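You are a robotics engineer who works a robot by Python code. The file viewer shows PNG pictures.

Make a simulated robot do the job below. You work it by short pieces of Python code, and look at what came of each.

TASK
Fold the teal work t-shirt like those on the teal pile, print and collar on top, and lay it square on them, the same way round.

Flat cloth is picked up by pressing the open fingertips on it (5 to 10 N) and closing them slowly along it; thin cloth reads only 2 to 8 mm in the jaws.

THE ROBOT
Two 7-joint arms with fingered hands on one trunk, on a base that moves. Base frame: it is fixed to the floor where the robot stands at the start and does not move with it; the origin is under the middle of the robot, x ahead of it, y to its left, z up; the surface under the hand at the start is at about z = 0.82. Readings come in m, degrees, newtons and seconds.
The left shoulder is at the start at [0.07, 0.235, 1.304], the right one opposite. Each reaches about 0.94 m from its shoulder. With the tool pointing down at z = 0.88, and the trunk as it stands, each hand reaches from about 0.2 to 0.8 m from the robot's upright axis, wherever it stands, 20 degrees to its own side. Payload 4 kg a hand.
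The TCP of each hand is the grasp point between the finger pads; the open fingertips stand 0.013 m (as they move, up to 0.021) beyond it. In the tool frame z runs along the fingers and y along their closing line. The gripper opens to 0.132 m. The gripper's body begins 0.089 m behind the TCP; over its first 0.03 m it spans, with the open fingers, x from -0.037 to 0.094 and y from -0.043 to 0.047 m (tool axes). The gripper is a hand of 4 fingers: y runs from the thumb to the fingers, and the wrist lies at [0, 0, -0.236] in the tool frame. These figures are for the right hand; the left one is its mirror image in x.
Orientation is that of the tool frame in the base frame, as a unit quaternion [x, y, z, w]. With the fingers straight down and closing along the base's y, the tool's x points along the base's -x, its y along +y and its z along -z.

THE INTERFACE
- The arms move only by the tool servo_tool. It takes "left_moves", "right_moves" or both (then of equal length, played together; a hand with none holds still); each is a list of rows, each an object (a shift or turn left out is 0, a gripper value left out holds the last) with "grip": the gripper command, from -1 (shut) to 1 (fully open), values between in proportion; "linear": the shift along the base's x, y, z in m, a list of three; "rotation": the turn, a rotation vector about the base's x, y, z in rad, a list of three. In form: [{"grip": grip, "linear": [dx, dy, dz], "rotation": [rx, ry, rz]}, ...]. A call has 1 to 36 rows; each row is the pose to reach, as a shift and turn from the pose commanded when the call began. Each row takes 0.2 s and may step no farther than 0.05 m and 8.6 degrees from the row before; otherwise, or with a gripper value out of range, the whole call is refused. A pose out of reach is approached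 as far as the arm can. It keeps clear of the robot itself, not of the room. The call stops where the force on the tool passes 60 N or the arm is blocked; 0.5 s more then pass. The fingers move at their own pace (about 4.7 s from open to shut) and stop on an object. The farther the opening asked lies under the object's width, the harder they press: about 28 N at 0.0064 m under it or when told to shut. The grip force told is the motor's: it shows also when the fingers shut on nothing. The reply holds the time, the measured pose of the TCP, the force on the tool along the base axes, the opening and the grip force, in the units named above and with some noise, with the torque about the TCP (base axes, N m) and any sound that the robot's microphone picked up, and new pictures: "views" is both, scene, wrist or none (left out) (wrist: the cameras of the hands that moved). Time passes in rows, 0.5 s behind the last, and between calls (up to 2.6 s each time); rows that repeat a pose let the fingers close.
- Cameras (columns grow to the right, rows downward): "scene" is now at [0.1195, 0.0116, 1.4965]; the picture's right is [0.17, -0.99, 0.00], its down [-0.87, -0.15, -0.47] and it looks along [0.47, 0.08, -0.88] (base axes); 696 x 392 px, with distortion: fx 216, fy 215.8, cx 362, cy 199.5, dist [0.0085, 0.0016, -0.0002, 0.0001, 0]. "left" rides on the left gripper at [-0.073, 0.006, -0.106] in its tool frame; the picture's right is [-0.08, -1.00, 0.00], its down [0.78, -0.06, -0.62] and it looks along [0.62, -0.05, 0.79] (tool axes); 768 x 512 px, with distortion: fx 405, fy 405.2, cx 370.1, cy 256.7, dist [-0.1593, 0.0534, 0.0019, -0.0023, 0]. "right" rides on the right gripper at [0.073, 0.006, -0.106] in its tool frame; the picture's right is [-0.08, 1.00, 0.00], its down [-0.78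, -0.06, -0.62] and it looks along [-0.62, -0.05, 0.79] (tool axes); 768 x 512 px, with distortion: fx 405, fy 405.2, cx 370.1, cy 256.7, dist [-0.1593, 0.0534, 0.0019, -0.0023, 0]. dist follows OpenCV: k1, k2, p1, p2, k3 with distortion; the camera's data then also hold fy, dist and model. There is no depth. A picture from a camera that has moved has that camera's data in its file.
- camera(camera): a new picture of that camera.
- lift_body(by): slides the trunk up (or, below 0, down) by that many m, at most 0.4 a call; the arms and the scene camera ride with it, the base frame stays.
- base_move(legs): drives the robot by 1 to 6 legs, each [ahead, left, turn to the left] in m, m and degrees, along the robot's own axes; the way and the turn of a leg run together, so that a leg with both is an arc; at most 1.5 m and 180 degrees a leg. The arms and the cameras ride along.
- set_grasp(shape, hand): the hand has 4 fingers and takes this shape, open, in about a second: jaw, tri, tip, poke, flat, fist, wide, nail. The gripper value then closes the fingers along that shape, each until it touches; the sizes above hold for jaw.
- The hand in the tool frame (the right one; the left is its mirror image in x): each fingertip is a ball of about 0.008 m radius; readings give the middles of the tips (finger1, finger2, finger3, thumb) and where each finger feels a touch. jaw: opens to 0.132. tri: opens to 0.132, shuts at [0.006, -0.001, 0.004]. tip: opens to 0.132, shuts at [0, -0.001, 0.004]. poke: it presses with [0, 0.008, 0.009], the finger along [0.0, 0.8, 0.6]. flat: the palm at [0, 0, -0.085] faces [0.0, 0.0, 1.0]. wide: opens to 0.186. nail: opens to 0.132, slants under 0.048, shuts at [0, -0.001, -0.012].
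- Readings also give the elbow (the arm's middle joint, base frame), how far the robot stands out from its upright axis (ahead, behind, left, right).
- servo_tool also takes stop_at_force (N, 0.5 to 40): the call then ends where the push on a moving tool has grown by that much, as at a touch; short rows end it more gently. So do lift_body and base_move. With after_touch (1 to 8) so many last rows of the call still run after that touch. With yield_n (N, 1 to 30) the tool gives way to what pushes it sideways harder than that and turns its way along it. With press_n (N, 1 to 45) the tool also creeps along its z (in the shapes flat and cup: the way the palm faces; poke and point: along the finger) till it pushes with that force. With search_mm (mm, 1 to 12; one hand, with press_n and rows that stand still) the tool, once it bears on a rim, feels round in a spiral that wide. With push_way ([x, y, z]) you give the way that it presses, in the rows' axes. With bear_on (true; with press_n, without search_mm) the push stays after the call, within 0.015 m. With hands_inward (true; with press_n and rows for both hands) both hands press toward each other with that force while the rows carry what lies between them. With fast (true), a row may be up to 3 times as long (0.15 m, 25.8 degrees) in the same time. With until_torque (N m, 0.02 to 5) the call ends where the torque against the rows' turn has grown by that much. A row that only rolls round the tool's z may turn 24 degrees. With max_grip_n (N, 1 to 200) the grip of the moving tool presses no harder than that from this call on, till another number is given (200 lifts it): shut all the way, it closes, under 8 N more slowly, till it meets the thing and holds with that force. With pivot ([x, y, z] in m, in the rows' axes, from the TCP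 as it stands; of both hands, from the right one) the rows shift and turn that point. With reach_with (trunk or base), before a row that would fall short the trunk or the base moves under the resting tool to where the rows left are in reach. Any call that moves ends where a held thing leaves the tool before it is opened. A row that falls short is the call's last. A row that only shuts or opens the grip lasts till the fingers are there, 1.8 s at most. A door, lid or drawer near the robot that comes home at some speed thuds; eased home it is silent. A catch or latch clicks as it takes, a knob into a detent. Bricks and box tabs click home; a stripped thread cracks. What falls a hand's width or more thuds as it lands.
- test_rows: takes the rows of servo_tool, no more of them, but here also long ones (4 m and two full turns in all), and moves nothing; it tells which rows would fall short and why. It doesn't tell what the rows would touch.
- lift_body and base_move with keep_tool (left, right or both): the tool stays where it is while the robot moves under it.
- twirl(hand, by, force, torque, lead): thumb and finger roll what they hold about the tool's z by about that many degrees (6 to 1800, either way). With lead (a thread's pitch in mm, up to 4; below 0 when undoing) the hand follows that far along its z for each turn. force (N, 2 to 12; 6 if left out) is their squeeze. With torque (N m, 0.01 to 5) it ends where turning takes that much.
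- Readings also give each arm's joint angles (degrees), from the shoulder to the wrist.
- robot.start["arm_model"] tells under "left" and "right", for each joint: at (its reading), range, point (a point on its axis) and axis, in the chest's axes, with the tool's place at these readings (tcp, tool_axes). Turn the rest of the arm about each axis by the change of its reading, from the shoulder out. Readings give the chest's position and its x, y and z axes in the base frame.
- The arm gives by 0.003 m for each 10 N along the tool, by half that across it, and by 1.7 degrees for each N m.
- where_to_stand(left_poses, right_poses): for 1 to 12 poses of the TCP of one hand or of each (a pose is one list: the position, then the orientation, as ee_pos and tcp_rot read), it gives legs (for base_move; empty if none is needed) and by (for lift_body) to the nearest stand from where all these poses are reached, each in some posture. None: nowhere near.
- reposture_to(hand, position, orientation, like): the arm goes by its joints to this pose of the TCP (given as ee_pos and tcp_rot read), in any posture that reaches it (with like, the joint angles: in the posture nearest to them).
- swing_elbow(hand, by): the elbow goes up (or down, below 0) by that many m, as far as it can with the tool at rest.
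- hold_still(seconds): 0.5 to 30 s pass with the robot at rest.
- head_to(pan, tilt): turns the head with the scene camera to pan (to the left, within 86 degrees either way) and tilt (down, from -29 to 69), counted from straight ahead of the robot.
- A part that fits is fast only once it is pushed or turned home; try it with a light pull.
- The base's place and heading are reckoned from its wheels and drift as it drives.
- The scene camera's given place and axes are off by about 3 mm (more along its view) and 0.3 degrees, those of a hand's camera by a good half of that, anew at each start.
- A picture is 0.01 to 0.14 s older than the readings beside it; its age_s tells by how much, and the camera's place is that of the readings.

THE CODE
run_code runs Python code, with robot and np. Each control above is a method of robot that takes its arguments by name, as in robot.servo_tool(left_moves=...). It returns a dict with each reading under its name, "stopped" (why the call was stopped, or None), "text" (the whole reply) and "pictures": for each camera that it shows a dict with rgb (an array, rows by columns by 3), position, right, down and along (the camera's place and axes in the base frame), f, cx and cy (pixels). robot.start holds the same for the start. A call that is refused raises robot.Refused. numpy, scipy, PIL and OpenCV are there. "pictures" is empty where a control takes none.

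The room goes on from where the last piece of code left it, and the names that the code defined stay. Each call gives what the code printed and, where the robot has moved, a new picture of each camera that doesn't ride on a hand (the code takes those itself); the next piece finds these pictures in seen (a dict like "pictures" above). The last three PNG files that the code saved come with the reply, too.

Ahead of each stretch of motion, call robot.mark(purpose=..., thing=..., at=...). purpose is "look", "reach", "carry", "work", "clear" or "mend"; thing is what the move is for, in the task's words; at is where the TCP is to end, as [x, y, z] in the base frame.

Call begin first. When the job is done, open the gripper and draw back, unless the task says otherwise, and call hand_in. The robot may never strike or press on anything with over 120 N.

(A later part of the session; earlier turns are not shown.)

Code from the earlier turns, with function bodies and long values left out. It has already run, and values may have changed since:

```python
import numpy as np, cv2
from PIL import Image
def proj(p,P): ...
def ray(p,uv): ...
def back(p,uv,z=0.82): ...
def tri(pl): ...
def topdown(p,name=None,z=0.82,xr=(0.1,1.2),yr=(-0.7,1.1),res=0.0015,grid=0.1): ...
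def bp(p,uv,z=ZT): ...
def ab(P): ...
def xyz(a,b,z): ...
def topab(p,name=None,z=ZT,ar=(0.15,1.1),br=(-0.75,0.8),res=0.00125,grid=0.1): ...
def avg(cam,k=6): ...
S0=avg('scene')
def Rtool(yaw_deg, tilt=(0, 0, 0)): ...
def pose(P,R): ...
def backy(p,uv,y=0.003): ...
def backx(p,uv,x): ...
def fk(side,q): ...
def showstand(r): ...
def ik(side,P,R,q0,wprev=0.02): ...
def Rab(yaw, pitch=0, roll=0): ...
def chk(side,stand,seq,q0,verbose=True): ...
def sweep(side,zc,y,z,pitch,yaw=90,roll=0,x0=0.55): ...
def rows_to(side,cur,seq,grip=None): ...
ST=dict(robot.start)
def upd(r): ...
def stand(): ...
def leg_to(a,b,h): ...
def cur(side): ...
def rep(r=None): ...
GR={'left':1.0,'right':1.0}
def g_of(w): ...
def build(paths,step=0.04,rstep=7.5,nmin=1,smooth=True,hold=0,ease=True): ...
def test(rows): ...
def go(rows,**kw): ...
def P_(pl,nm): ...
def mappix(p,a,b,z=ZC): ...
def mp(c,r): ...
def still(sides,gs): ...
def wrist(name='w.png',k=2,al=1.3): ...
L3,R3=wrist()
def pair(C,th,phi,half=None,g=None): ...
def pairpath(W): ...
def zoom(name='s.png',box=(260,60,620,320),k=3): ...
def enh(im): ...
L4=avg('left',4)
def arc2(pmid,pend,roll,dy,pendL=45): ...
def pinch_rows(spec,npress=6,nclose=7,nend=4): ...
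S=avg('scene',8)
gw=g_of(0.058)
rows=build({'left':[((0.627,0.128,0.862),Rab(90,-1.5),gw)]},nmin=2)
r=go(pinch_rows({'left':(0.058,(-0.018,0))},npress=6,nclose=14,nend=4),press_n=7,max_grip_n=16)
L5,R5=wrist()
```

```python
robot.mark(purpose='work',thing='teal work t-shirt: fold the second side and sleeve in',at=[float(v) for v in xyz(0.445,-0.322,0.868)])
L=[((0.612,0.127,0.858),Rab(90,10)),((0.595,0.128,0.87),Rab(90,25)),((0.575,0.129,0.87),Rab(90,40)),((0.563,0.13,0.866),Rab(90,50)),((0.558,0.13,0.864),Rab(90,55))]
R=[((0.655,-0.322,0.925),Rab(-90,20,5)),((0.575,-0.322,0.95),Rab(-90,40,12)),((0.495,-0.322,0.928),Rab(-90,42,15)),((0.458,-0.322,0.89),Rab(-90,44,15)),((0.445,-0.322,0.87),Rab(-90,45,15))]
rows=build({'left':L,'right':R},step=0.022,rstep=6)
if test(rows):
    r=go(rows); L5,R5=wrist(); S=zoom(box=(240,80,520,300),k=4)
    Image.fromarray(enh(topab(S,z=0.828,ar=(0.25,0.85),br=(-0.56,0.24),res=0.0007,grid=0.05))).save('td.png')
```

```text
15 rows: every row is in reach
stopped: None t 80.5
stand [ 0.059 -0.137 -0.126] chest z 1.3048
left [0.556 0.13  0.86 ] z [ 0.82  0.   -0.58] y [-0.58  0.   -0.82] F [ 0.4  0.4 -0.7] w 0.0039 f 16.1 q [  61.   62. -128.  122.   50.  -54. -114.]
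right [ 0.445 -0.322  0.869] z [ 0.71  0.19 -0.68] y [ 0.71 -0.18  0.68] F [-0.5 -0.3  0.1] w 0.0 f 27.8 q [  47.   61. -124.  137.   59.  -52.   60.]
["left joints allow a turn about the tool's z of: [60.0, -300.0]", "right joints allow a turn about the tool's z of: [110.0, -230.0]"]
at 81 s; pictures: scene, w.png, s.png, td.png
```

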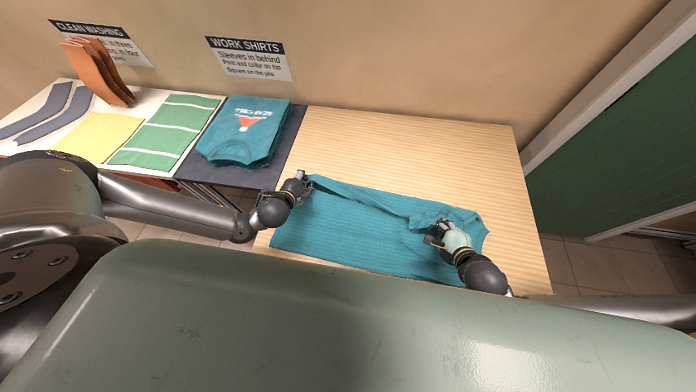

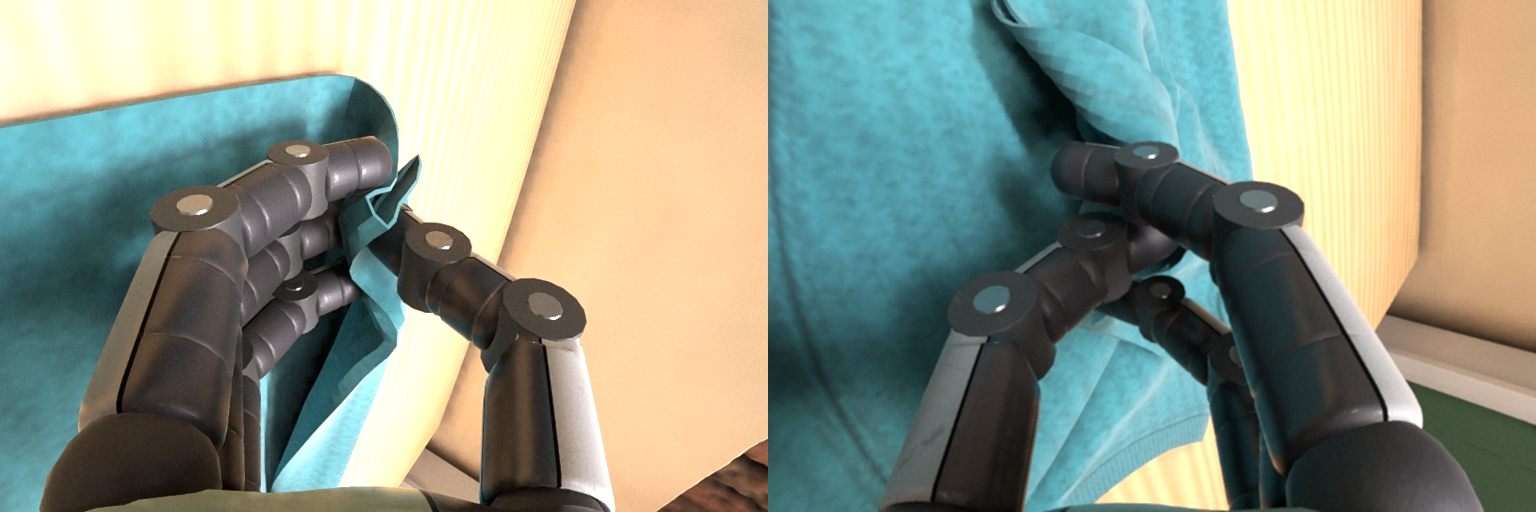

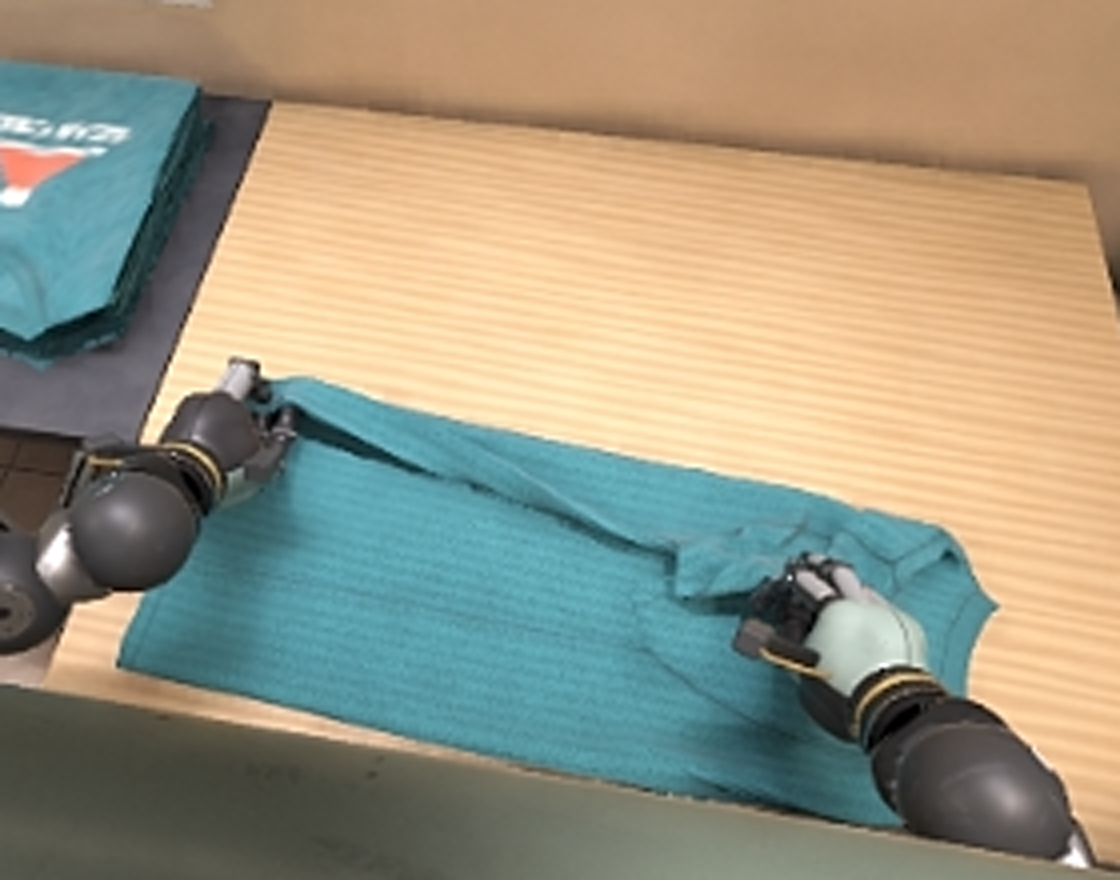

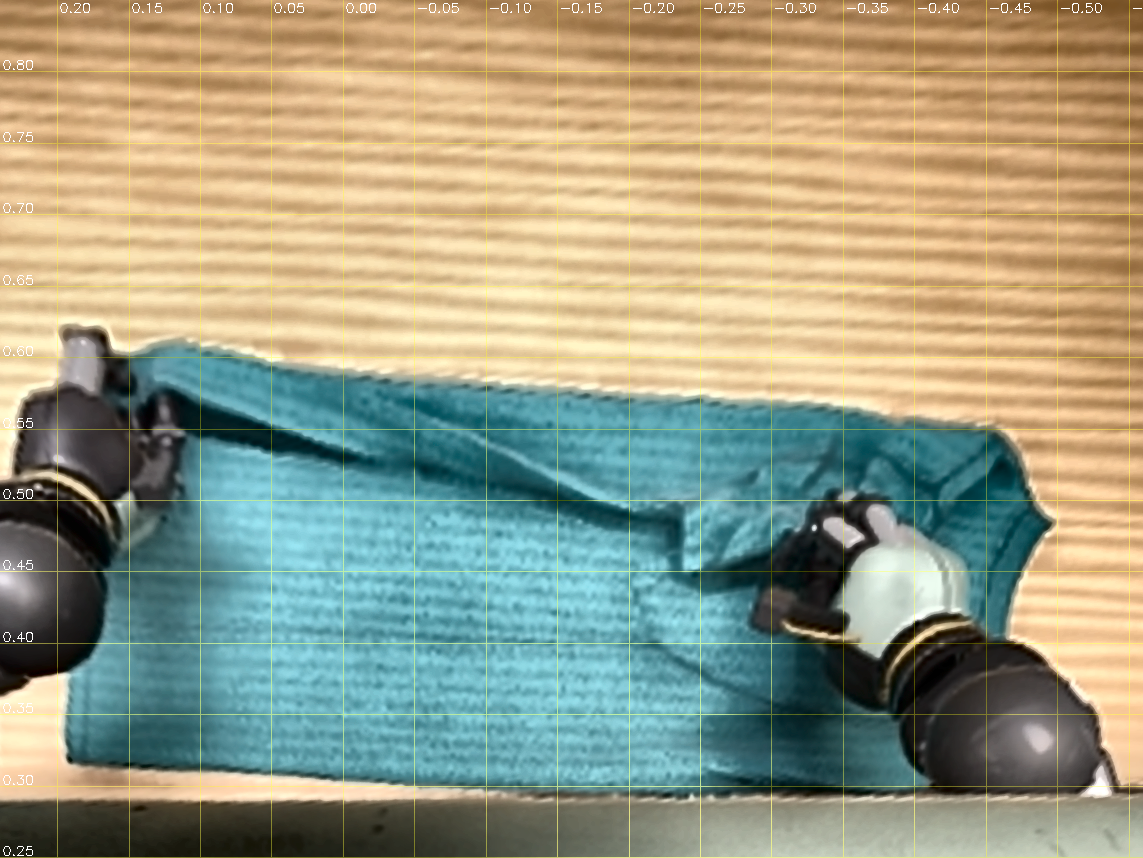

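```python
g3=g_of(0.03); g5=g_of(0.055)
best=None
for L,R in [([((0.535,0.13,0.864),Rab(90,55),g3),((0.50,0.13,0.878),Rab(90,52),g3),((0.49,0.12,0.93),Rab(90,35),g5),((0.56,0.08,1.0),Rab(90,5),g5)],
             [((0.437,-0.328,0.872),Rab(-90,44,15),g_of(0.04)),((0.43,-0.35,0.885),Rab(-90,40,15),g5),((0.45,-0.39,0.94),Rab(-80,25,12),g5),((0.48,-0.41,1.0),Rab(-60,5,3),g5)]),
            ([((0.535,0.13,0.864),Rab(90,55),g3),((0.50,0.13,0.878),Rab(90,52),g3),((0.50,0.12,0.93),Rab(90,35),g5),((0.56,0.08,1.0),Rab(90,5),g5)],
             [((0.44,-0.33,0.872),Rab(-90,42,15),g_of(0.045)),((0.44,-0.355,0.89),Rab(-88,35,15),g5),((0.46,-0.39,0.94),Rab(-75,20,12),g5),((0.49,-0.41,1.0),Rab(-60,5,3),g5)])]:
    sv=dict(GR); GR.update(left=g_of(0.022),right=g_of(0.03))
    rows=build({'left':L,'right':R},step=0.03,rstep=7); 
    pre={'left_moves':[{'grip':GR['left']}],'right_moves':[{'grip':GR['right']}]}; GR.update(sv)
    rows={k:pre[k]+rows[k] for k in rows}
    if test(rows): best=rows; break
if best:
    robot.mark(purpose='clear',thing='teal work t-shirt, second fold',at=[float(v) for v in xyz(*R[-1][0])])
    r=go(best); L5,R5=wrist(); S=zoom(box=(240,80,520,300),k=4)
    Image.fromarray(enh(topab(S,z=0.828,ar=(0.25,0.85),br=(-0.56,0.24),res=0.0007,grid=0.05))).save('td.png')
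```

```text
12 rows: every row is in reach
stopped: None t 90.1
stand [ 0.059 -0.137 -0.126] chest z 1.3056
left [0.56  0.079 1.   ] z [ 0.09  0.   -1.  ] y [-1.    0.   -0.09] F [ 0.2 -0.2  0.1] w 0.054 f 0.1 q [ 111.   43. -117.  114.  -71.    4.  -21.]
right [ 0.481 -0.41   1.   ] z [ 0.09  0.06 -0.99] y [0.86 0.49 0.1 ] F [-0.1  0.  -0.1] w 0.0538 f 0.1 q [ 96.  63. -95. 130. -83.  -1. 127.]
["left joints allow a turn about the tool's z of: [150.0, -190.0]", "right joints allow a turn about the tool's z of: [40.0, -300.0]"]
at 90 s; pictures: scene, w.png, s.png, td.png
```

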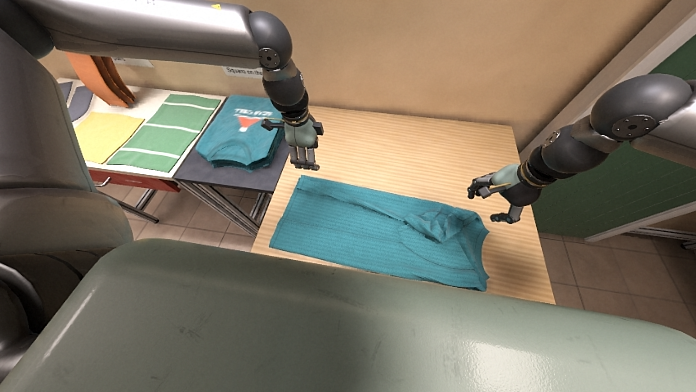

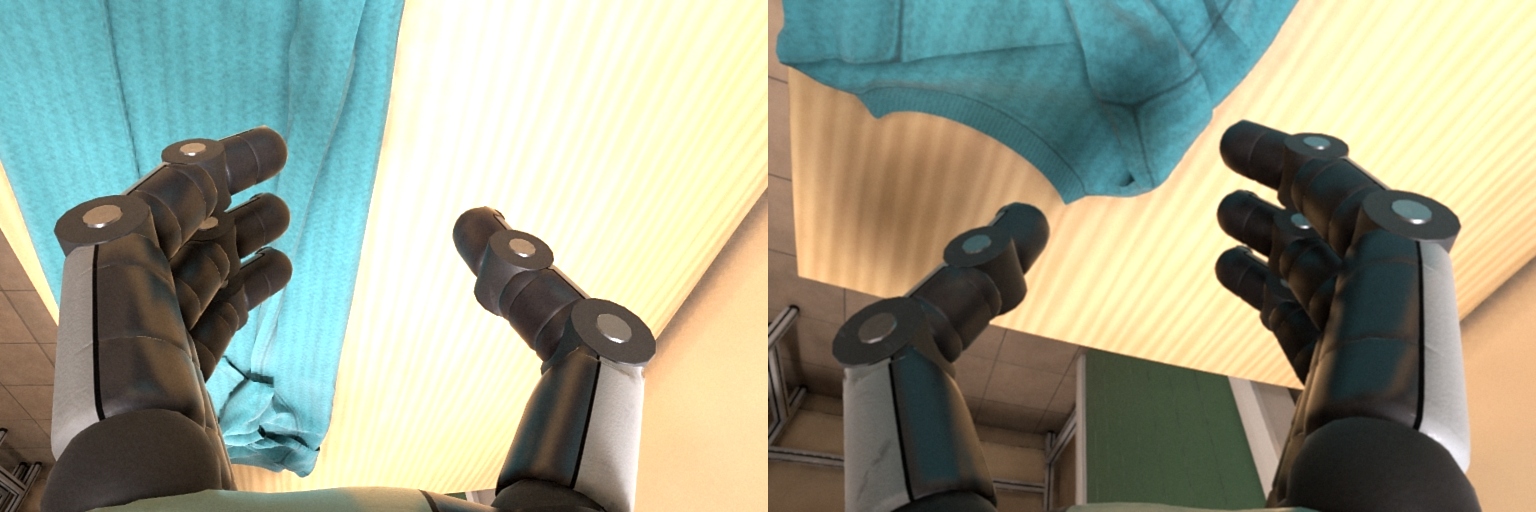

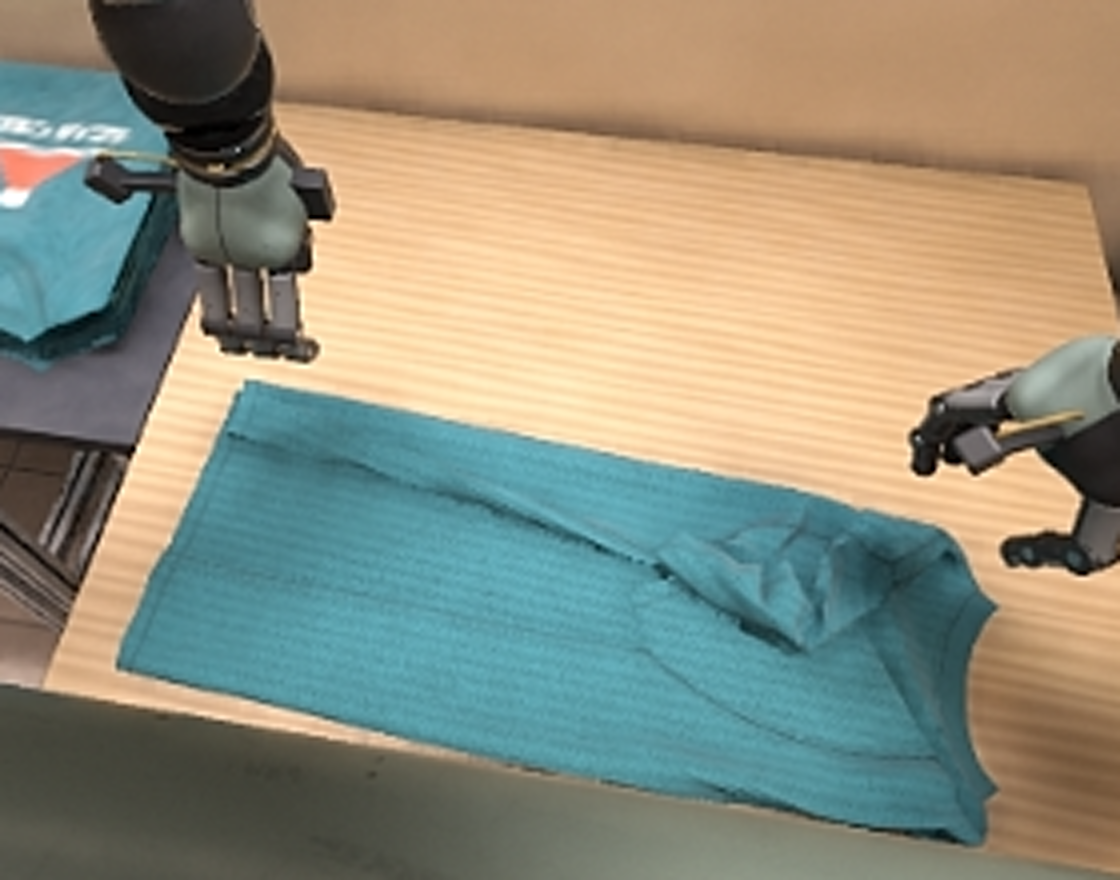

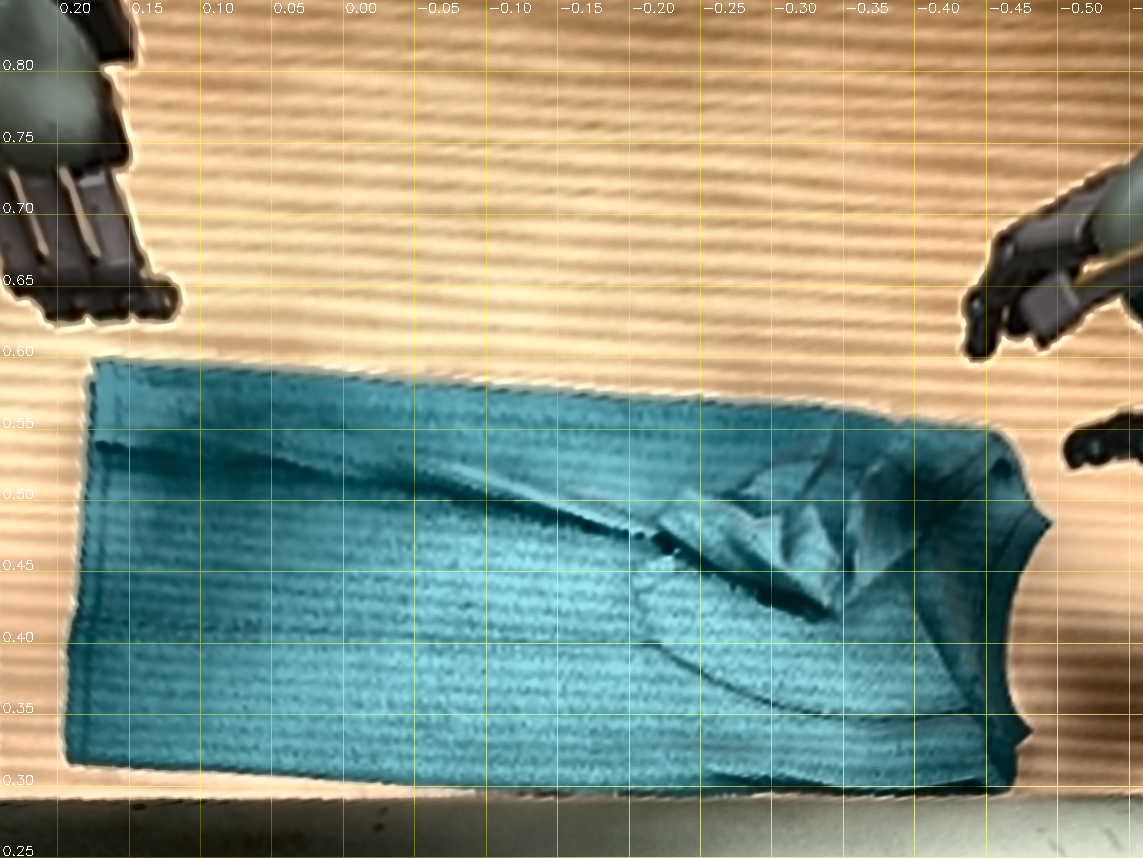

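```python
S=avg('scene',12); L5=avg('left',6); R5=avg('right',6)
Image.fromarray(cv2.resize(enh(S['rgb'])[190:290,385:500],None,fx=9,fy=9,interpolation=cv2.INTER_CUBIC)).save('s.png')
Image.fromarray(cv2.resize(enh(L5['rgb'])[320:500,180:360],None,fx=5,fy=5,interpolation=cv2.INTER_CUBIC)).save('l.png')
Image.fromarray(cv2.resize(enh(R5['rgb'])[0:230,0:560],None,fx=2.2,fy=2.2,interpolation=cv2.INTER_CUBIC)).save('r.png')
```

```text
at 90 s; pictures: s.png, l.png, r.png
```

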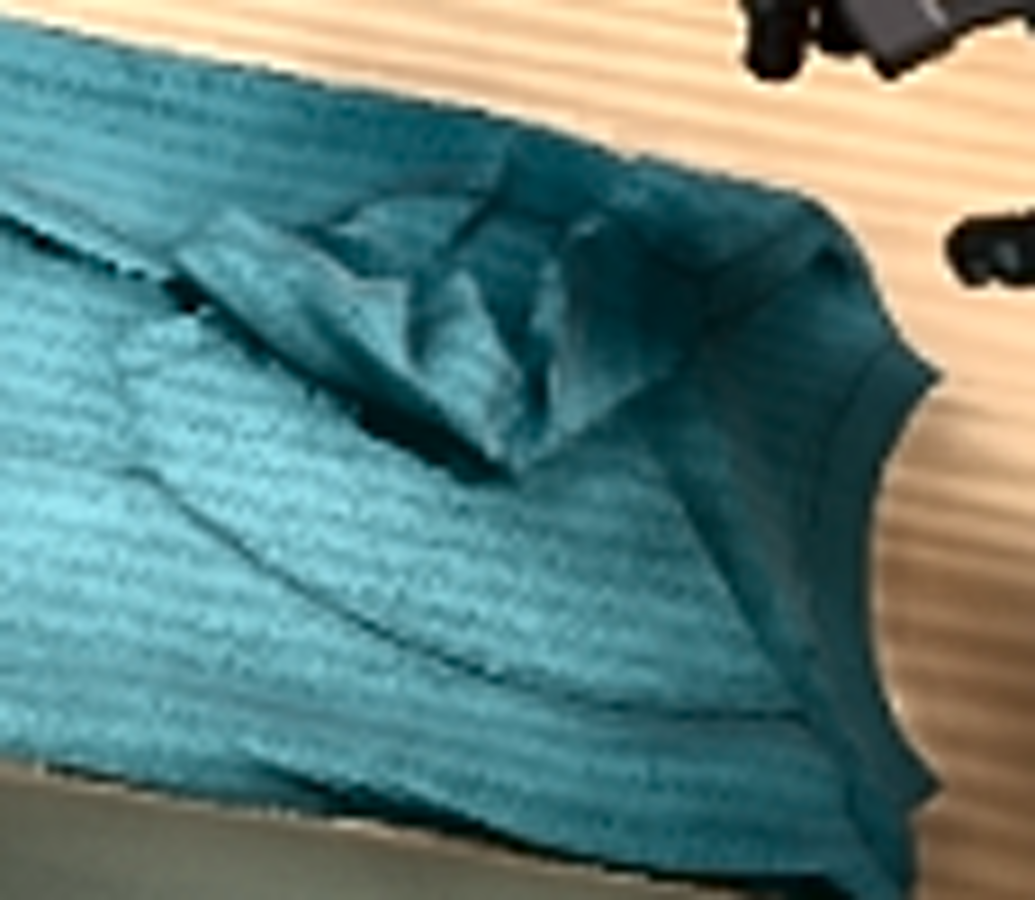

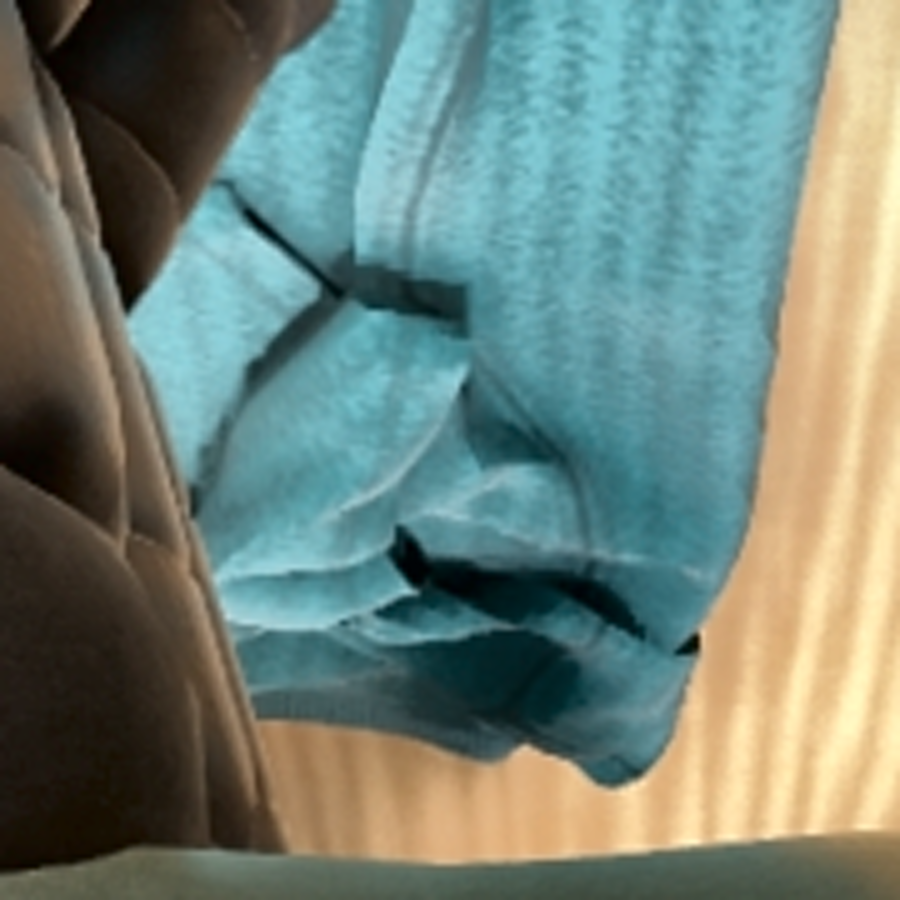

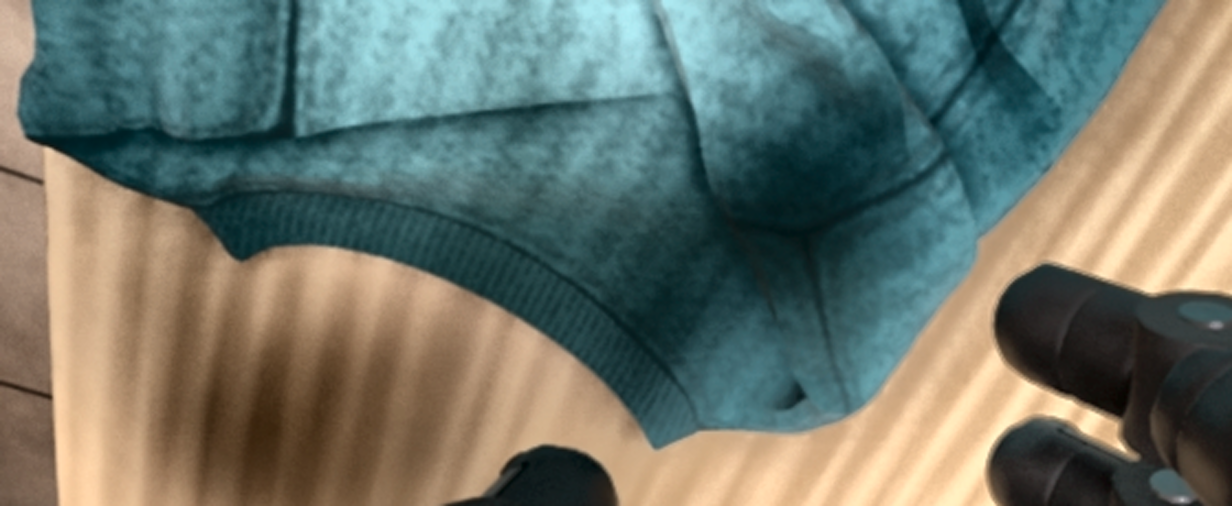

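```python
P_([(S,(385+465/9-0.45,190+272/9-0.45)),(L5,(180+398/5-0.4,320+527/5-0.4))],'tip A?')
P_([(S,(385+232/9-0.45,190+210/9-0.45)),(L5,(180+468/5-0.4,320+337/5-0.4))],'corner B?')
P_([(S,(385+940/9-0.45,190+375/9-0.45)),(R5,(657/2.2,447/2.2))],'far collar tip')
P_([(S,(385+940/9-0.45,190+785/9-0.45)),(R5,(241/2.2,260/2.2))],'near collar tip')
P_([(S,(385+838/9-0.45,190+245/9-0.45)),(R5,(843/2.2,412/2.2))],'far corner')
P_([(S,(385+688/9-0.45,190+355/9-0.45)),(R5,(735/2.2,222/2.2))],'seam')
print('shelf foot',ab(back(S0,(636,293),0)).round(2))
qL=np.array(ST['left_joint angles']); qR=np.array(ST['right_joint angles'])
for yl,yr in [(90,-90),(90,90)]:
    print('--',yl,yr)
    st=(-0.03,-0.33,0,1.305)
    ql=chk('left',st,[((0.52,-0.2,0.95),Rab(yl)),((0.52,-0.44,0.84),Rab(yl)),((0.52,-0.36,0.91),Rab(yl,0,-25)),((0.53,-0.15,0.91),Rab(yl,0,-45))],qL)
    q0=qR.copy(); q0[6]-=(yr+60)
    qr=chk('right',st,[((0.33,-0.5,0.95),Rab(yr)),((0.33,-0.44,0.84),Rab(yr)),((0.33,-0.36,0.91),Rab(yr,0,-25)),((0.34,-0.30,0.91),Rab(yr,0,-45))],q0)
    st=(-0.03,0.2,0,1.305)
    chk('left',st,[((0.55,0.16,0.875),Rab(yl,0,-55)),((0.55,0.24,0.88),Rab(yl,0,-55))],ql)
    chk('right',st,[((0.36,0.16,0.875),Rab(yr,0,-55)),((0.36,0.24,0.88),Rab(yr,0,-55))],qr)
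```

```text
tip A? [ 0.476 -0.316  0.852] [array([-1.6,  2.4]), array([5.9, 4.8])]
corner B? [ 0.495 -0.236  0.846] [array([-0.6,  0.9]), array([2.5, 2. ])]
far collar tip [ 0.482 -0.496  0.834] [array([ 1., -0.]), array([ 1.1, -3.4])]
near collar tip [ 0.339 -0.484  0.827] [array([0.9, 0.1]), array([ 1.1, -3.1])]
far corner [ 0.553 -0.483  0.788] [array([-0.4, -0.2]), array([-1.2,  1.1])]
seam [ 0.482 -0.418  0.813] [array([1.3, 0.7]), array([ 4.8, -4. ])]
shelf foot [-0.21 -1.74  0.  ]
-- 90 -90
l [ 0.52 -0.2   0.95] rel [ 0.55  0.13 -0.36] err 0.000 0.0 [ 104.   23. -120.   93.  -65.   12.  -21.] margin 19 elb [0.39 0.34 0.07]
l [ 0.52 -0.44  0.84] rel [ 0.55 -0.11 -0.46] err 0.000 0.0 [  83.  -18. -117.   46.  -67.   12.  -22.] margin 5 elb [ 0.38  0.1  -0.05]
l [ 0.52 -0.36  0.91] rel [ 0.55 -0.03 -0.39] err 0.000 0.0 [  84.   22. -102.   86.  -53.    6.  -25.] margin 31 elb [ 0.4   0.33 -0.04]
l [ 0.53 -0.15  0.91] rel [ 0.56  0.18 -0.39] err 0.000 0.0 [ 75.  52. -97.  84. -46.  31. -53.] margin 38 elb [ 0.29  0.49 -0.06]
r [ 0.33 -0.5   0.95] rel [ 0.36 -0.17 -0.36] err 0.014 3.4 [ 85.  47. -95. 131. -84.  -6. 172.] margin 0 elb [ 0.33 -0.47 -0.02]
r [ 0.33 -0.44  0.84] rel [ 0.36 -0.11 -0.46] err 0.007 1.7 [ 65.  33. -92. 117. -84. -25. 172.] margin 0 elb [ 0.35 -0.4  -0.13]
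r [ 0.33 -0.36  0.91] rel [ 0.36 -0.03 -0.39] err 0.054 12.5 [  96.  -15. -123.   81.  -84.   21.  172.] margin 0 elb [ 0.39 -0.12  0.02]
r [ 0.34 -0.3   0.91] rel [ 0.37  0.03 -0.39] err 0.062 17.4 [  99.  -23. -129.   77.  -84.   27.  172.] margin 0 elb [ 0.37 -0.08  0.03]
l [0.55 0.16 0.88] rel [ 0.58 -0.04 -0.43] err 0.000 0.0 [ 63.  28. -89.  73. -36.  24. -47.] margin 48 elb [ 0.35  0.37 -0.14]
l [0.55 0.24 0.88] rel [ 0.58  0.04 -0.42] err 0.000 0.0 [ 63.  37. -87.  75. -39.  29. -52.] margin 45 elb [ 0.33  0.42 -0.13]
r [0.36 0.16 0.88] rel [ 0.39 -0.04 -0.43] err 0.059 17.0 [  94.  -23. -139.   76.  -84.   25.  172.] margin 0 elb [ 0.38 -0.08 -0.  ]
r [0.36 0.24 0.88] rel [ 0.39  0.04 -0.42] err 0.080 23.1 [  94.  -23. -132.   74.  -84.   23.  172.] margin 0 elb [ 0.38 -0.08  0.  ]
-- 90 90
l [ 0.52 -0.2   0.95] rel [ 0.55  0.13 -0.36] err 0.000 0.0 [ 104.   23. -120.   93.  -65.   12.  -21.] margin 19 elb [0.39 0.34 0.07]
l [ 0.52 -0.44  0.84] rel [ 0.55 -0.11 -0.46] err 0.000 0.0 [  83.  -18. -117.   46.  -67.   12.  -22.] margin 5 elb [ 0.38  0.1  -0.05]
l [ 0.52 -0.36  0.91] rel [ 0.55 -0.03 -0.39] err 0.000 0.0 [  84.   22. -102.   86.  -53.    6.  -25.] margin 31 elb [ 0.4   0.33 -0.04]
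l [ 0.53 -0.15  0.91] rel [ 0.56  0.18 -0.39] err 0.000 0.0 [ 75.  52. -97.  84. -46.  31. -53.] margin 38 elb [ 0.29  0.49 -0.06]
r [ 0.33 -0.5   0.95] rel [ 0.36 -0.17 -0.36] err 0.000 0.0 [ 106.   39. -118.  135.  -68.   -4.    2.] margin 9 elb [ 0.35 -0.43  0.06]
r [ 0.33 -0.44  0.84] rel [ 0.36 -0.11 -0.46] err 0.000 0.0 [  88.   25. -120.  120.  -64.  -16.    2.] margin 20 elb [ 0.39 -0.36 -0.03]
r [ 0.33 -0.36  0.91] rel [ 0.36 -0.03 -0.39] err 0.000 0.0 [ 105.  -16. -125.  104.  -72.   17.   22.] margin 7 elb [ 0.39 -0.12  0.07]
r [ 0.34 -0.3   0.91] rel [ 0.37  0.03 -0.39] err 0.044 11.9 [ 100.  -23. -124.   89.  -84.   22.   14.] margin 0 elb [ 0.37 -0.08  0.04]
l [0.55 0.16 0.88] rel [ 0.58 -0.04 -0.43] err 0.000 0.0 [ 63.  28. -89.  73. -36.  24. -47.] margin 48 elb [ 0.35  0.37 -0.14]
l [0.55 0.24 0.88] rel [ 0.58  0.04 -0.42] err 0.000 0.0 [ 63.  37. -87.  75. -39.  29. -52.] margin 45 elb [ 0.33  0.42 -0.13]
r [0.36 0.16 0.88] rel [ 0.39 -0.04 -0.43] err 0.047 13.0 [  96.  -23. -135.   87.  -84.   21.   11.] margin 0 elb [ 0.38 -0.08  0.01]
r [0.36 0.24 0.88] rel [ 0.39  0.04 -0.42] err 0.073 19.9 [  96.  -23. -129.   85.  -84.   20.   11.] margin 0 elb [ 0.38 -0.08  0.02]
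at 90 s; pictures: none, as the robot has not moved
```

```python
Image.fromarray(cv2.resize(cv2.convertScaleAbs(L3['rgb'][0:110,100:700],alpha=2.2),None,fx=2,fy=2,interpolation=cv2.INTER_CUBIC)).save('b1.png')
Image.fromarray(cv2.resize(cv2.convertScaleAbs(L4['rgb'][0:280,0:160],alpha=2.0),None,fx=3.5,fy=3.5,interpolation=cv2.INTER_CUBIC)).save('b2.png')
def inrobot(P,st):
    q=ab(P); d=q[:2]-np.array(st[:2]); h=np.radians(st[2]); return np.array([d[0]*np.cos(h)+d[1]*np.sin(h),-d[0]*np.sin(h)+d[1]*np.cos(h),q[2]]).round(3)
for uv in [(152,0),(200,24),(380,34),(415,0)]:
    print('L3',uv,[inrobot(back(L3,uv,z),(0.153,-0.227,50.574)) for z in (0.1,0.2,0.3)])
for uv in [(20,78),(57,2),(115,195)]:
    print('L4',uv,[inrobot(back(L4,uv,z),(-0.065,-0.145,-0.426)) for z in (0.1,0.2,0.3)])
print('leg foot',ab(back(L3,(495,12),0)).round(3))
```

```text
L3 (152, 0) [array([-0.08, -0.3 ,  0.1 ]), array([-0.049, -0.261,  0.2  ]), array([-0.018, -0.223,  0.3  ])]
L3 (200, 24) [array([ 0.013, -0.273,  0.1  ]), array([ 0.033, -0.238,  0.2  ]), array([ 0.053, -0.203,  0.3  ])]
L3 (380, 34) [array([ 0.276, -0.047,  0.1  ]), array([ 0.264, -0.039,  0.2  ]), array([ 0.253, -0.03 ,  0.3  ])]
L3 (415, 0) [array([0.277, 0.042, 0.1  ]), array([0.266, 0.04 , 0.2  ]), array([0.254, 0.037, 0.3  ])]
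L4 (20, 78) [array([-0.337,  0.075,  0.1  ]), array([-0.251,  0.104,  0.2  ]), array([-0.166,  0.133,  0.3  ])]
L4 (57, 2) [array([-0.176,  0.251,  0.1  ]), array([-0.106,  0.262,  0.2  ]), array([-0.037,  0.273,  0.3  ])]
L4 (115, 195) [array([-0.175, -0.258,  0.1  ]), array([-0.105, -0.196,  0.2  ]), array([-0.036, -0.134,  0.3  ])]
leg foot [0.303 0.196 0.   ]
at 90 s; pictures: b1.png, b2.png
```

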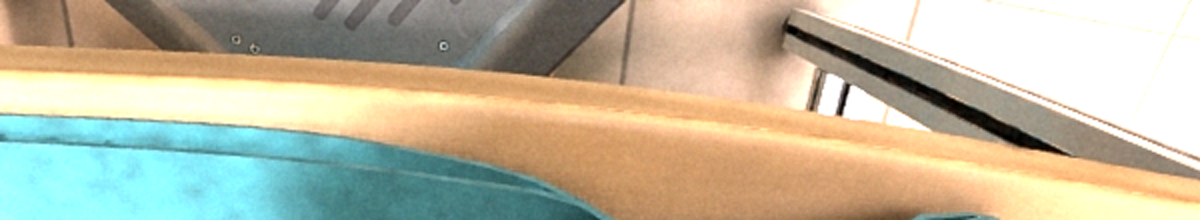

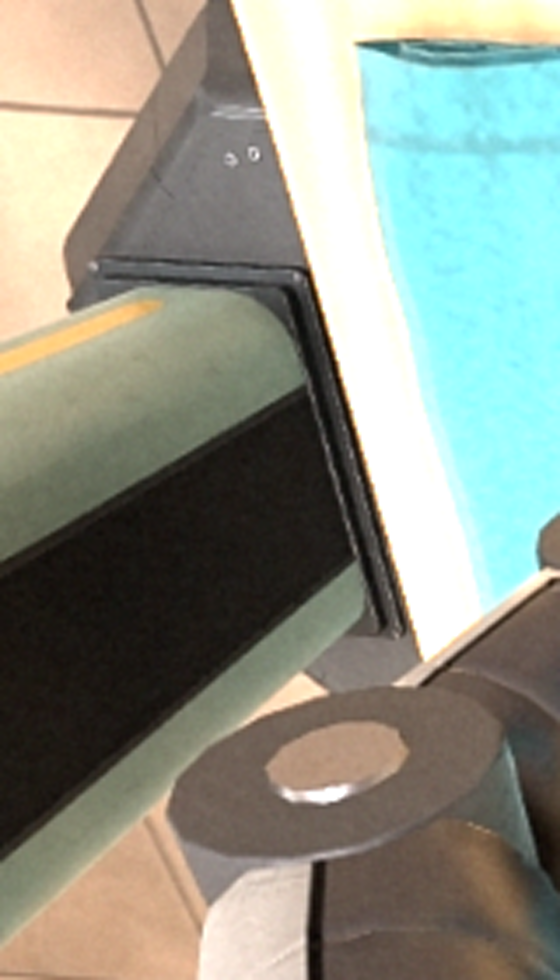

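```python
for h,b0,b1 in [(-45,-0.12,0.55),(-55,-0.06,0.6),(-50,-0.1,0.6)]:
  for yl,yr in [(90,90)]:
    print('--',h,b0,b1,yl,yr)
    st=(-0.05,b0,h,1.305)
    q0=qL.copy(); q0[6]+=45
    ql=chk('left',st,[((0.52,-0.44,0.84),Rab(yl)),((0.52,-0.42,0.90),Rab(yl,0,-25))],q0)
    q0=qR.copy(); q0[6]-=(yr+60+45)
    qr=chk('right',st,[((0.33,-0.44,0.84),Rab(yr)),((0.33,-0.42,0.90),Rab(yr,0,-25))],q0)
    st=(-0.05,b1,h,1.305)
    chk('left',st,[((0.55,0.16,0.875),Rab(yl,0,-55)),((0.55,0.24,0.88),Rab(yl,0,-55))],ql)
    chk('right',st,[((0.36,0.16,0.875),Rab(yr,0,-55)),((0.36,0.24,0.88),Rab(yr,0,-55))],qr)
```

```text
-- -45 -0.12 0.55 90 90
l [ 0.52 -0.44  0.84] rel [ 0.63  0.18 -0.46] err 0.000 0.0 [  86.   17. -117.   61.  -63.   11.    2.] margin 21 elb [ 0.4   0.31 -0.03]
l [ 0.52 -0.42  0.9 ] rel [ 0.61  0.19 -0.4 ] err 0.000 0.0 [  82.   47. -101.   94.  -48.   -6.   -1.] margin 36 elb [ 0.32  0.47 -0.04]
r [ 0.33 -0.44  0.84] rel [ 0.49  0.04 -0.46] err 0.000 0.0 [  85.   -1. -113.   78.  -67.    0.  -56.] margin 17 elb [ 0.41 -0.2  -0.04]
r [ 0.33 -0.42  0.9 ] rel [ 0.48  0.06 -0.4 ] err 0.000 0.0 [  98.  -21. -123.   82.  -76.   -1.  -32.] margin 2 elb [ 0.38 -0.09  0.03]
l [0.55 0.16 0.88] rel [ 0.7   0.15 -0.43] err 0.000 0.0 [ 62.  46. -92.  81. -12.   2. -20.] margin 55 elb [ 0.3   0.46 -0.12]
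l [0.55 0.24 0.88] rel [ 0.64  0.21 -0.42] err 0.000 0.0 [ 57.  58. -88.  92. -11.   2. -23.] margin 52 elb [ 0.24  0.51 -0.11]
r [0.36 0.16 0.88] rel [ 0.56  0.01 -0.43] err 0.029 8.6 [  86.  -23. -133.   67.  -84.  -23.  -38.] margin 0 elb [ 0.37 -0.08 -0.04]
r [0.36 0.24 0.88] rel [ 0.51  0.07 -0.42] err 0.051 15.3 [  89.  -23. -128.   76.  -84.  -22.  -33.] margin 0 elb [ 0.38 -0.08 -0.02]
-- -55 -0.06 0.6 90 90
l [ 0.52 -0.44  0.84] rel [ 0.63  0.25 -0.46] err 0.000 0.0 [  86.   24. -117.   58.  -63.   12.    3.] margin 21 elb [ 0.39  0.35 -0.03]
l [ 0.52 -0.42  0.9 ] rel [ 0.62  0.26 -0.4 ] err 0.000 0.0 [  82.   54. -101.   94.  -48.   -7.    2.] margin 36 elb [ 0.29  0.5  -0.04]
r [ 0.33 -0.44  0.84] rel [ 0.53  0.09 -0.46] err 0.000 0.0 [  83.  -12. -113.   58.  -68.    6.  -73.] margin 11 elb [ 0.4  -0.14 -0.05]
r [ 0.33 -0.42  0.9 ] rel [ 0.51  0.1  -0.4 ] err 0.000 0.0 [  91.  -23. -117.   68.  -80.   -9.  -52.] margin 0 elb [ 0.37 -0.07 -0.01]
l [0.55 0.16 0.88] rel [ 0.7   0.24 -0.43] err 0.000 0.0 [ 61.  53. -92.  82.  -8.  -0. -16.] margin 55 elb [ 0.27  0.5  -0.11]
l [0.55 0.24 0.88] rel [ 0.64  0.29 -0.42] err 0.000 0.0 [ 55.  65. -89.  94.  -6.  -0. -19.] margin 50 elb [ 0.21  0.54 -0.1 ]
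r [0.36 0.16 0.88] rel [ 0.59  0.08 -0.43] err 0.000 0.0 [  51.  -18.  -77.   50.  -56.  -99. -113.] margin 5 elb [ 0.32 -0.1  -0.19]
r [0.36 0.24 0.88] rel [ 0.53  0.13 -0.42] err 0.000 0.0 [  45.  -19.  -81.   59.  -34. -109. -130.] margin 4 elb [ 0.3  -0.09 -0.22]
-- -50 -0.1 0.6 90 90
l [ 0.52 -0.44  0.84] rel [ 0.62  0.22 -0.46] err 0.000 0.0 [  87.   22. -117.   63.  -63.   10.    3.] margin 21 elb [ 0.4   0.34 -0.03]
l [ 0.52 -0.42  0.9 ] rel [ 0.61  0.23 -0.4 ] err 0.000 0.0 [  82.   52. -101.   95.  -48.   -7.   -0.] margin 36 elb [ 0.3   0.49 -0.04]
r [ 0.33 -0.44  0.84] rel [ 0.5   0.07 -0.46] err 0.000 0.0 [  84.   -6. -113.   70.  -67.    3.  -63.] margin 17 elb [ 0.4  -0.17 -0.04]
r [ 0.33 -0.42  0.9 ] rel [ 0.49  0.09 -0.4 ] err 0.000 0.0 [  96.  -23. -121.   76.  -78.   -3.  -40.] margin 0 elb [ 0.37 -0.08  0.02]
l [0.55 0.16 0.88] rel [ 0.72  0.18 -0.43] err 0.000 0.0 [ 62.  46. -92.  78. -11.   1. -18.] margin 55 elb [ 0.3   0.46 -0.12]
l [0.55 0.24 0.88] rel [ 0.66  0.23 -0.42] err 0.000 0.0 [ 57.  58. -88.  90. -10.   0. -21.] margin 54 elb [ 0.24  0.51 -0.11]
r [0.36 0.16 0.88] rel [ 0.6   0.03 -0.43] err 0.000 0.0 [  48.  -11.  -71.   58.  -54. -105. -116.] margin 10 elb [ 0.32 -0.14 -0.22]
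r [0.36 0.24 0.88] rel [ 0.54  0.08 -0.42] err 0.000 0.0 [  44.  -13.  -77.   65.  -33. -112. -130.] margin 3 elb [ 0.3  -0.13 -0.23]
at 90 s; pictures: none, as the robot has not moved
```

```python
for h,b0,b1 in [(-45,-0.12,0.55),(-38,-0.16,0.55)]:
    print('--',h,b0,b1)
    st0=(-0.05,b0,h,1.305); st1=(-0.05,b1,h,1.305)
    for yl in (245,):
        q0=qL.copy(); q0[6]=150
        ql=chk('left',st0,[((0.52,-0.44,0.84),Rab(yl)),((0.52,-0.42,0.90),Rab(yl,0,-25))],q0)
        chk('left',st1,[((0.55,0.16,0.875),Rab(yl,0,-55)),((0.55,0.24,0.88),Rab(yl,0,-55))],ql)
    for bank in (20,32):
        q0=qR.copy(); q0[6]=-50
        qr=chk('right',st0,[((0.33,-0.44,0.84),Rab(90)),((0.33,-0.42,0.90),Rab(90,bank*0.6,-25))],q0)
        chk('right',st1,[((0.36,0.1,0.9),Rab(90,bank*0.8,-40)),((0.36,0.16,0.875),Rab(90,bank,-55)),((0.36,0.24,0.88),Rab(90,bank,-55))],qr)
```

```text
-- -45 -0.12 0.55
l [ 0.52 -0.44  0.84] rel [ 0.63  0.18 -0.46] err 0.000 0.0 [  83.   18. -109.   58.  -69.    5.  152.] margin 15 elb [ 0.4   0.32 -0.05]
l [ 0.52 -0.42  0.9 ] rel [ 0.61  0.19 -0.4 ] err 0.000 0.0 [ 73.  48. -87.  93. -55. -10. 149.] margin 23 elb [ 0.31  0.47 -0.07]
l [0.55 0.16 0.88] rel [ 0.7   0.15 -0.43] err 0.000 0.0 [ 52.  45. -75.  80. -20.   0. 127.] margin 45 elb [ 0.28  0.46 -0.16]
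l [0.55 0.24 0.88] rel [ 0.64  0.21 -0.42] err 0.000 0.0 [ 44.  57. -69.  91. -20.   1. 125.] margin 47 elb [ 0.22  0.51 -0.15]
r [ 0.33 -0.44  0.84] rel [ 0.49  0.04 -0.46] err 0.000 0.0 [  86.   -1. -114.   78.  -66.    1.  -56.] margin 18 elb [ 0.41 -0.2  -0.04]
r [ 0.33 -0.42  0.9 ] rel [ 0.48  0.06 -0.4 ] err 0.000 0.0 [  98.  -15. -121.   96.  -73.  -17.  -27.] margin 8 elb [ 0.39 -0.12  0.03]
r [0.36 0.1  0.9 ] rel [ 0.6  -0.03 -0.4 ] err 0.000 0.0 [  93.   -6. -125.   86.  -73.  -33.  -44.] margin 11 elb [ 0.41 -0.18  0.  ]
r [0.36 0.16 0.88] rel [ 0.56  0.01 -0.43] err 0.006 1.5 [  86.  -23. -136.   79.  -84.  -40.  -28.] margin 0 elb [ 0.37 -0.08 -0.05]
r [0.36 0.24 0.88] rel [ 0.51  0.07 -0.42] err 0.031 8.4 [  85.  -23. -130.   82.  -84.  -41.  -29.] margin 0 elb [ 0.37 -0.08 -0.04]
r [ 0.33 -0.44  0.84] rel [ 0.49  0.04 -0.46] err 0.000 0.0 [  86.   -1. -114.   78.  -66.    1.  -56.] margin 18 elb [ 0.41 -0.2  -0.04]
r [ 0.33 -0.42  0.9 ] rel [ 0.48  0.06 -0.4 ] err 0.000 0.0 [  97.  -11. -121.  102.  -72.  -27.  -25.] margin 12 elb [ 0.4  -0.14  0.03]
r [0.36 0.1  0.9 ] rel [ 0.6  -0.03 -0.4 ] err 0.000 0.0 [  89.    4. -120.   94.  -68.  -49.  -51.] margin 16 elb [ 0.41 -0.23 -0.02]
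r [0.36 0.16 0.88] rel [ 0.56  0.01 -0.43] err 0.000 0.0 [  60.    9. -100.   93.  -56.  -91.  -90.] margin 24 elb [ 0.36 -0.26 -0.18]
r [0.36 0.24 0.88] rel [ 0.51  0.07 -0.42] err 0.000 0.0 [  52.    4.  -97.   94.  -45. -102. -104.] margin 13 elb [ 0.34 -0.23 -0.22]
-- -38 -0.16 0.55
l [ 0.52 -0.44  0.84] rel [ 0.62  0.13 -0.46] err 0.000 0.0 [  83.   14. -110.   59.  -68.    5.  150.] margin 16 elb [ 0.41  0.29 -0.05]
l [ 0.52 -0.42  0.9 ] rel [ 0.61  0.15 -0.4 ] err 0.000 0.0 [ 74.  43. -89.  92. -56.  -9. 146.] margin 26 elb [ 0.33  0.45 -0.07]
l [0.55 0.16 0.88] rel [ 0.71  0.06 -0.43] err 0.000 0.0 [ 56.  34. -77.  72. -24.   2. 124.] margin 48 elb [ 0.32  0.41 -0.16]
l [0.55 0.24 0.88] rel [ 0.66  0.13 -0.42] err 0.000 0.0 [ 48.  46. -70.  85. -25.   1. 122.] margin 50 elb [ 0.27  0.47 -0.16]
r [ 0.33 -0.44  0.84] rel [ 0.47  0.01 -0.46] err 0.000 0.0 [  86.    5. -114.   87.  -66.   -2.  -45.] margin 18 elb [ 0.41 -0.24 -0.03]
r [ 0.33 -0.42  0.9 ] rel [ 0.46  0.03 -0.4 ] err 0.000 0.0 [ 101.  -15. -124.  101.  -74.  -14.  -15.] margin 8 elb [ 0.39 -0.12  0.05]
r [0.36 0.1  0.9 ] rel [ 0.6 -0.1 -0.4] err 0.000 0.0 [  97.   -1. -131.   93.  -73.  -31.  -35.] margin 11 elb [ 0.41 -0.21  0.02]
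r [0.36 0.16 0.88] rel [ 0.56 -0.05 -0.43] err 0.001 0.4 [  89.  -23. -143.   85.  -84.  -32.  -16.] margin 0 elb [ 0.38 -0.08 -0.03]
r [0.36 0.24 0.88] rel [ 0.51  0.01 -0.42] err 0.026 7.3 [  91.  -23. -136.   88.  -84.  -31.  -17.] margin 0 elb [ 0.38 -0.08 -0.02]
r [ 0.33 -0.44  0.84] rel [ 0.47  0.01 -0.46] err 0.000 0.0 [  86.    5. -114.   87.  -66.   -2.  -45.] margin 18 elb [ 0.41 -0.24 -0.03]
r [ 0.33 -0.42  0.9 ] rel [ 0.46  0.03 -0.4 ] err 0.000 0.0 [ 100.  -13. -124.  107.  -73.  -24.  -11.] margin 10 elb [ 0.4  -0.13  0.04]
r [0.36 0.1  0.9 ] rel [ 0.6 -0.1 -0.4] err 0.000 0.0 [  93.    8. -127.  100.  -70.  -47.  -40.] margin 14 elb [ 0.41 -0.26  0.  ]
r [0.36 0.16 0.88] rel [ 0.56 -0.05 -0.43] err 0.000 0.0 [  89.  -21. -146.   93.  -84.  -46.   -9.] margin 0 elb [ 0.38 -0.1  -0.03]
r [0.36 0.24 0.88] rel [ 0.51  0.01 -0.42] err 0.021 5.5 [  90.  -23. -140.   94.  -84.  -44.  -12.] margin 0 elb [ 0.38 -0.08 -0.02]
at 90 s; pictures: none, as the robot has not moved
```

```python
robot.mark(purpose='reach',thing='teal work t-shirt, bunched cuff of the second sleeve',at=[float(v) for v in xyz(0.47,-0.316,0.85)])
r=upd(robot.base_move(legs=[leg_to(-0.05,-0.12,-45)])); rep(r)
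rows=build({'left':[((0.465,-0.316,0.925),Rab(180),g_of(0.045))],'right':[((0.27,-0.56,0.97),Rab(-5),g_of(0.055))]},step=0.04,rstep=8)
if test(rows):
    r=go(rows); L6,R6=wrist(k=4); S=zoom(box=(240,60,520,280),k=4)
    Image.fromarray(enh(topab(S,z=0.828,ar=(0.25,0.85),br=(-0.56,0.24),res=0.0007,grid=0.05))).save('td.png')
```

```text
stopped: None t 93.2
stand [ -0.053  -0.121 -44.526] chest z 1.3055
left [ 0.461 -0.323  1.   ] z [ 0.07 -0.06 -1.  ] y [-0.7   0.7  -0.09] F [-0.  -0.5 -0.2] w 0.054 f 0.1 q [ 111.   43. -117.  114.  -71.    4.  -21.]
right [ 0.061 -0.614  1.   ] z [ 0.1  -0.02 -0.99] y [ 0.96 -0.26  0.11] F [-0.3 -0.3  0. ] w 0.0538 f 0.0 q [ 96.  63. -95. 130. -83.  -1. 127.]
18 rows: every row is in reach
stopped: None t 97.8
stand [ -0.053  -0.121 -44.526] chest z 1.3048
left [ 0.466 -0.315  0.925] z [-0.  0. -1.] y [ 0. -1. -0.] F [-0.1  0.2  0.1] w 0.0454 f 0.2 q [  97.   42. -112.  106.  -72.    0.  107.]
right [ 0.27  -0.559  0.97 ] z [-0.  0. -1.] y [0.09 1.   0.  ] F [ 0.  -0.2  0.2] w 0.0538 f 0.0 q [ 107.   18. -118.   96.  -66.   14.   38.]
["left joints allow a turn about the tool's z of: [290.0, -60.0]", "right joints allow a turn about the tool's z of: [140.0, -220.0]"]
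at 98 s; pictures: scene, w.png, s.png, td.png
```

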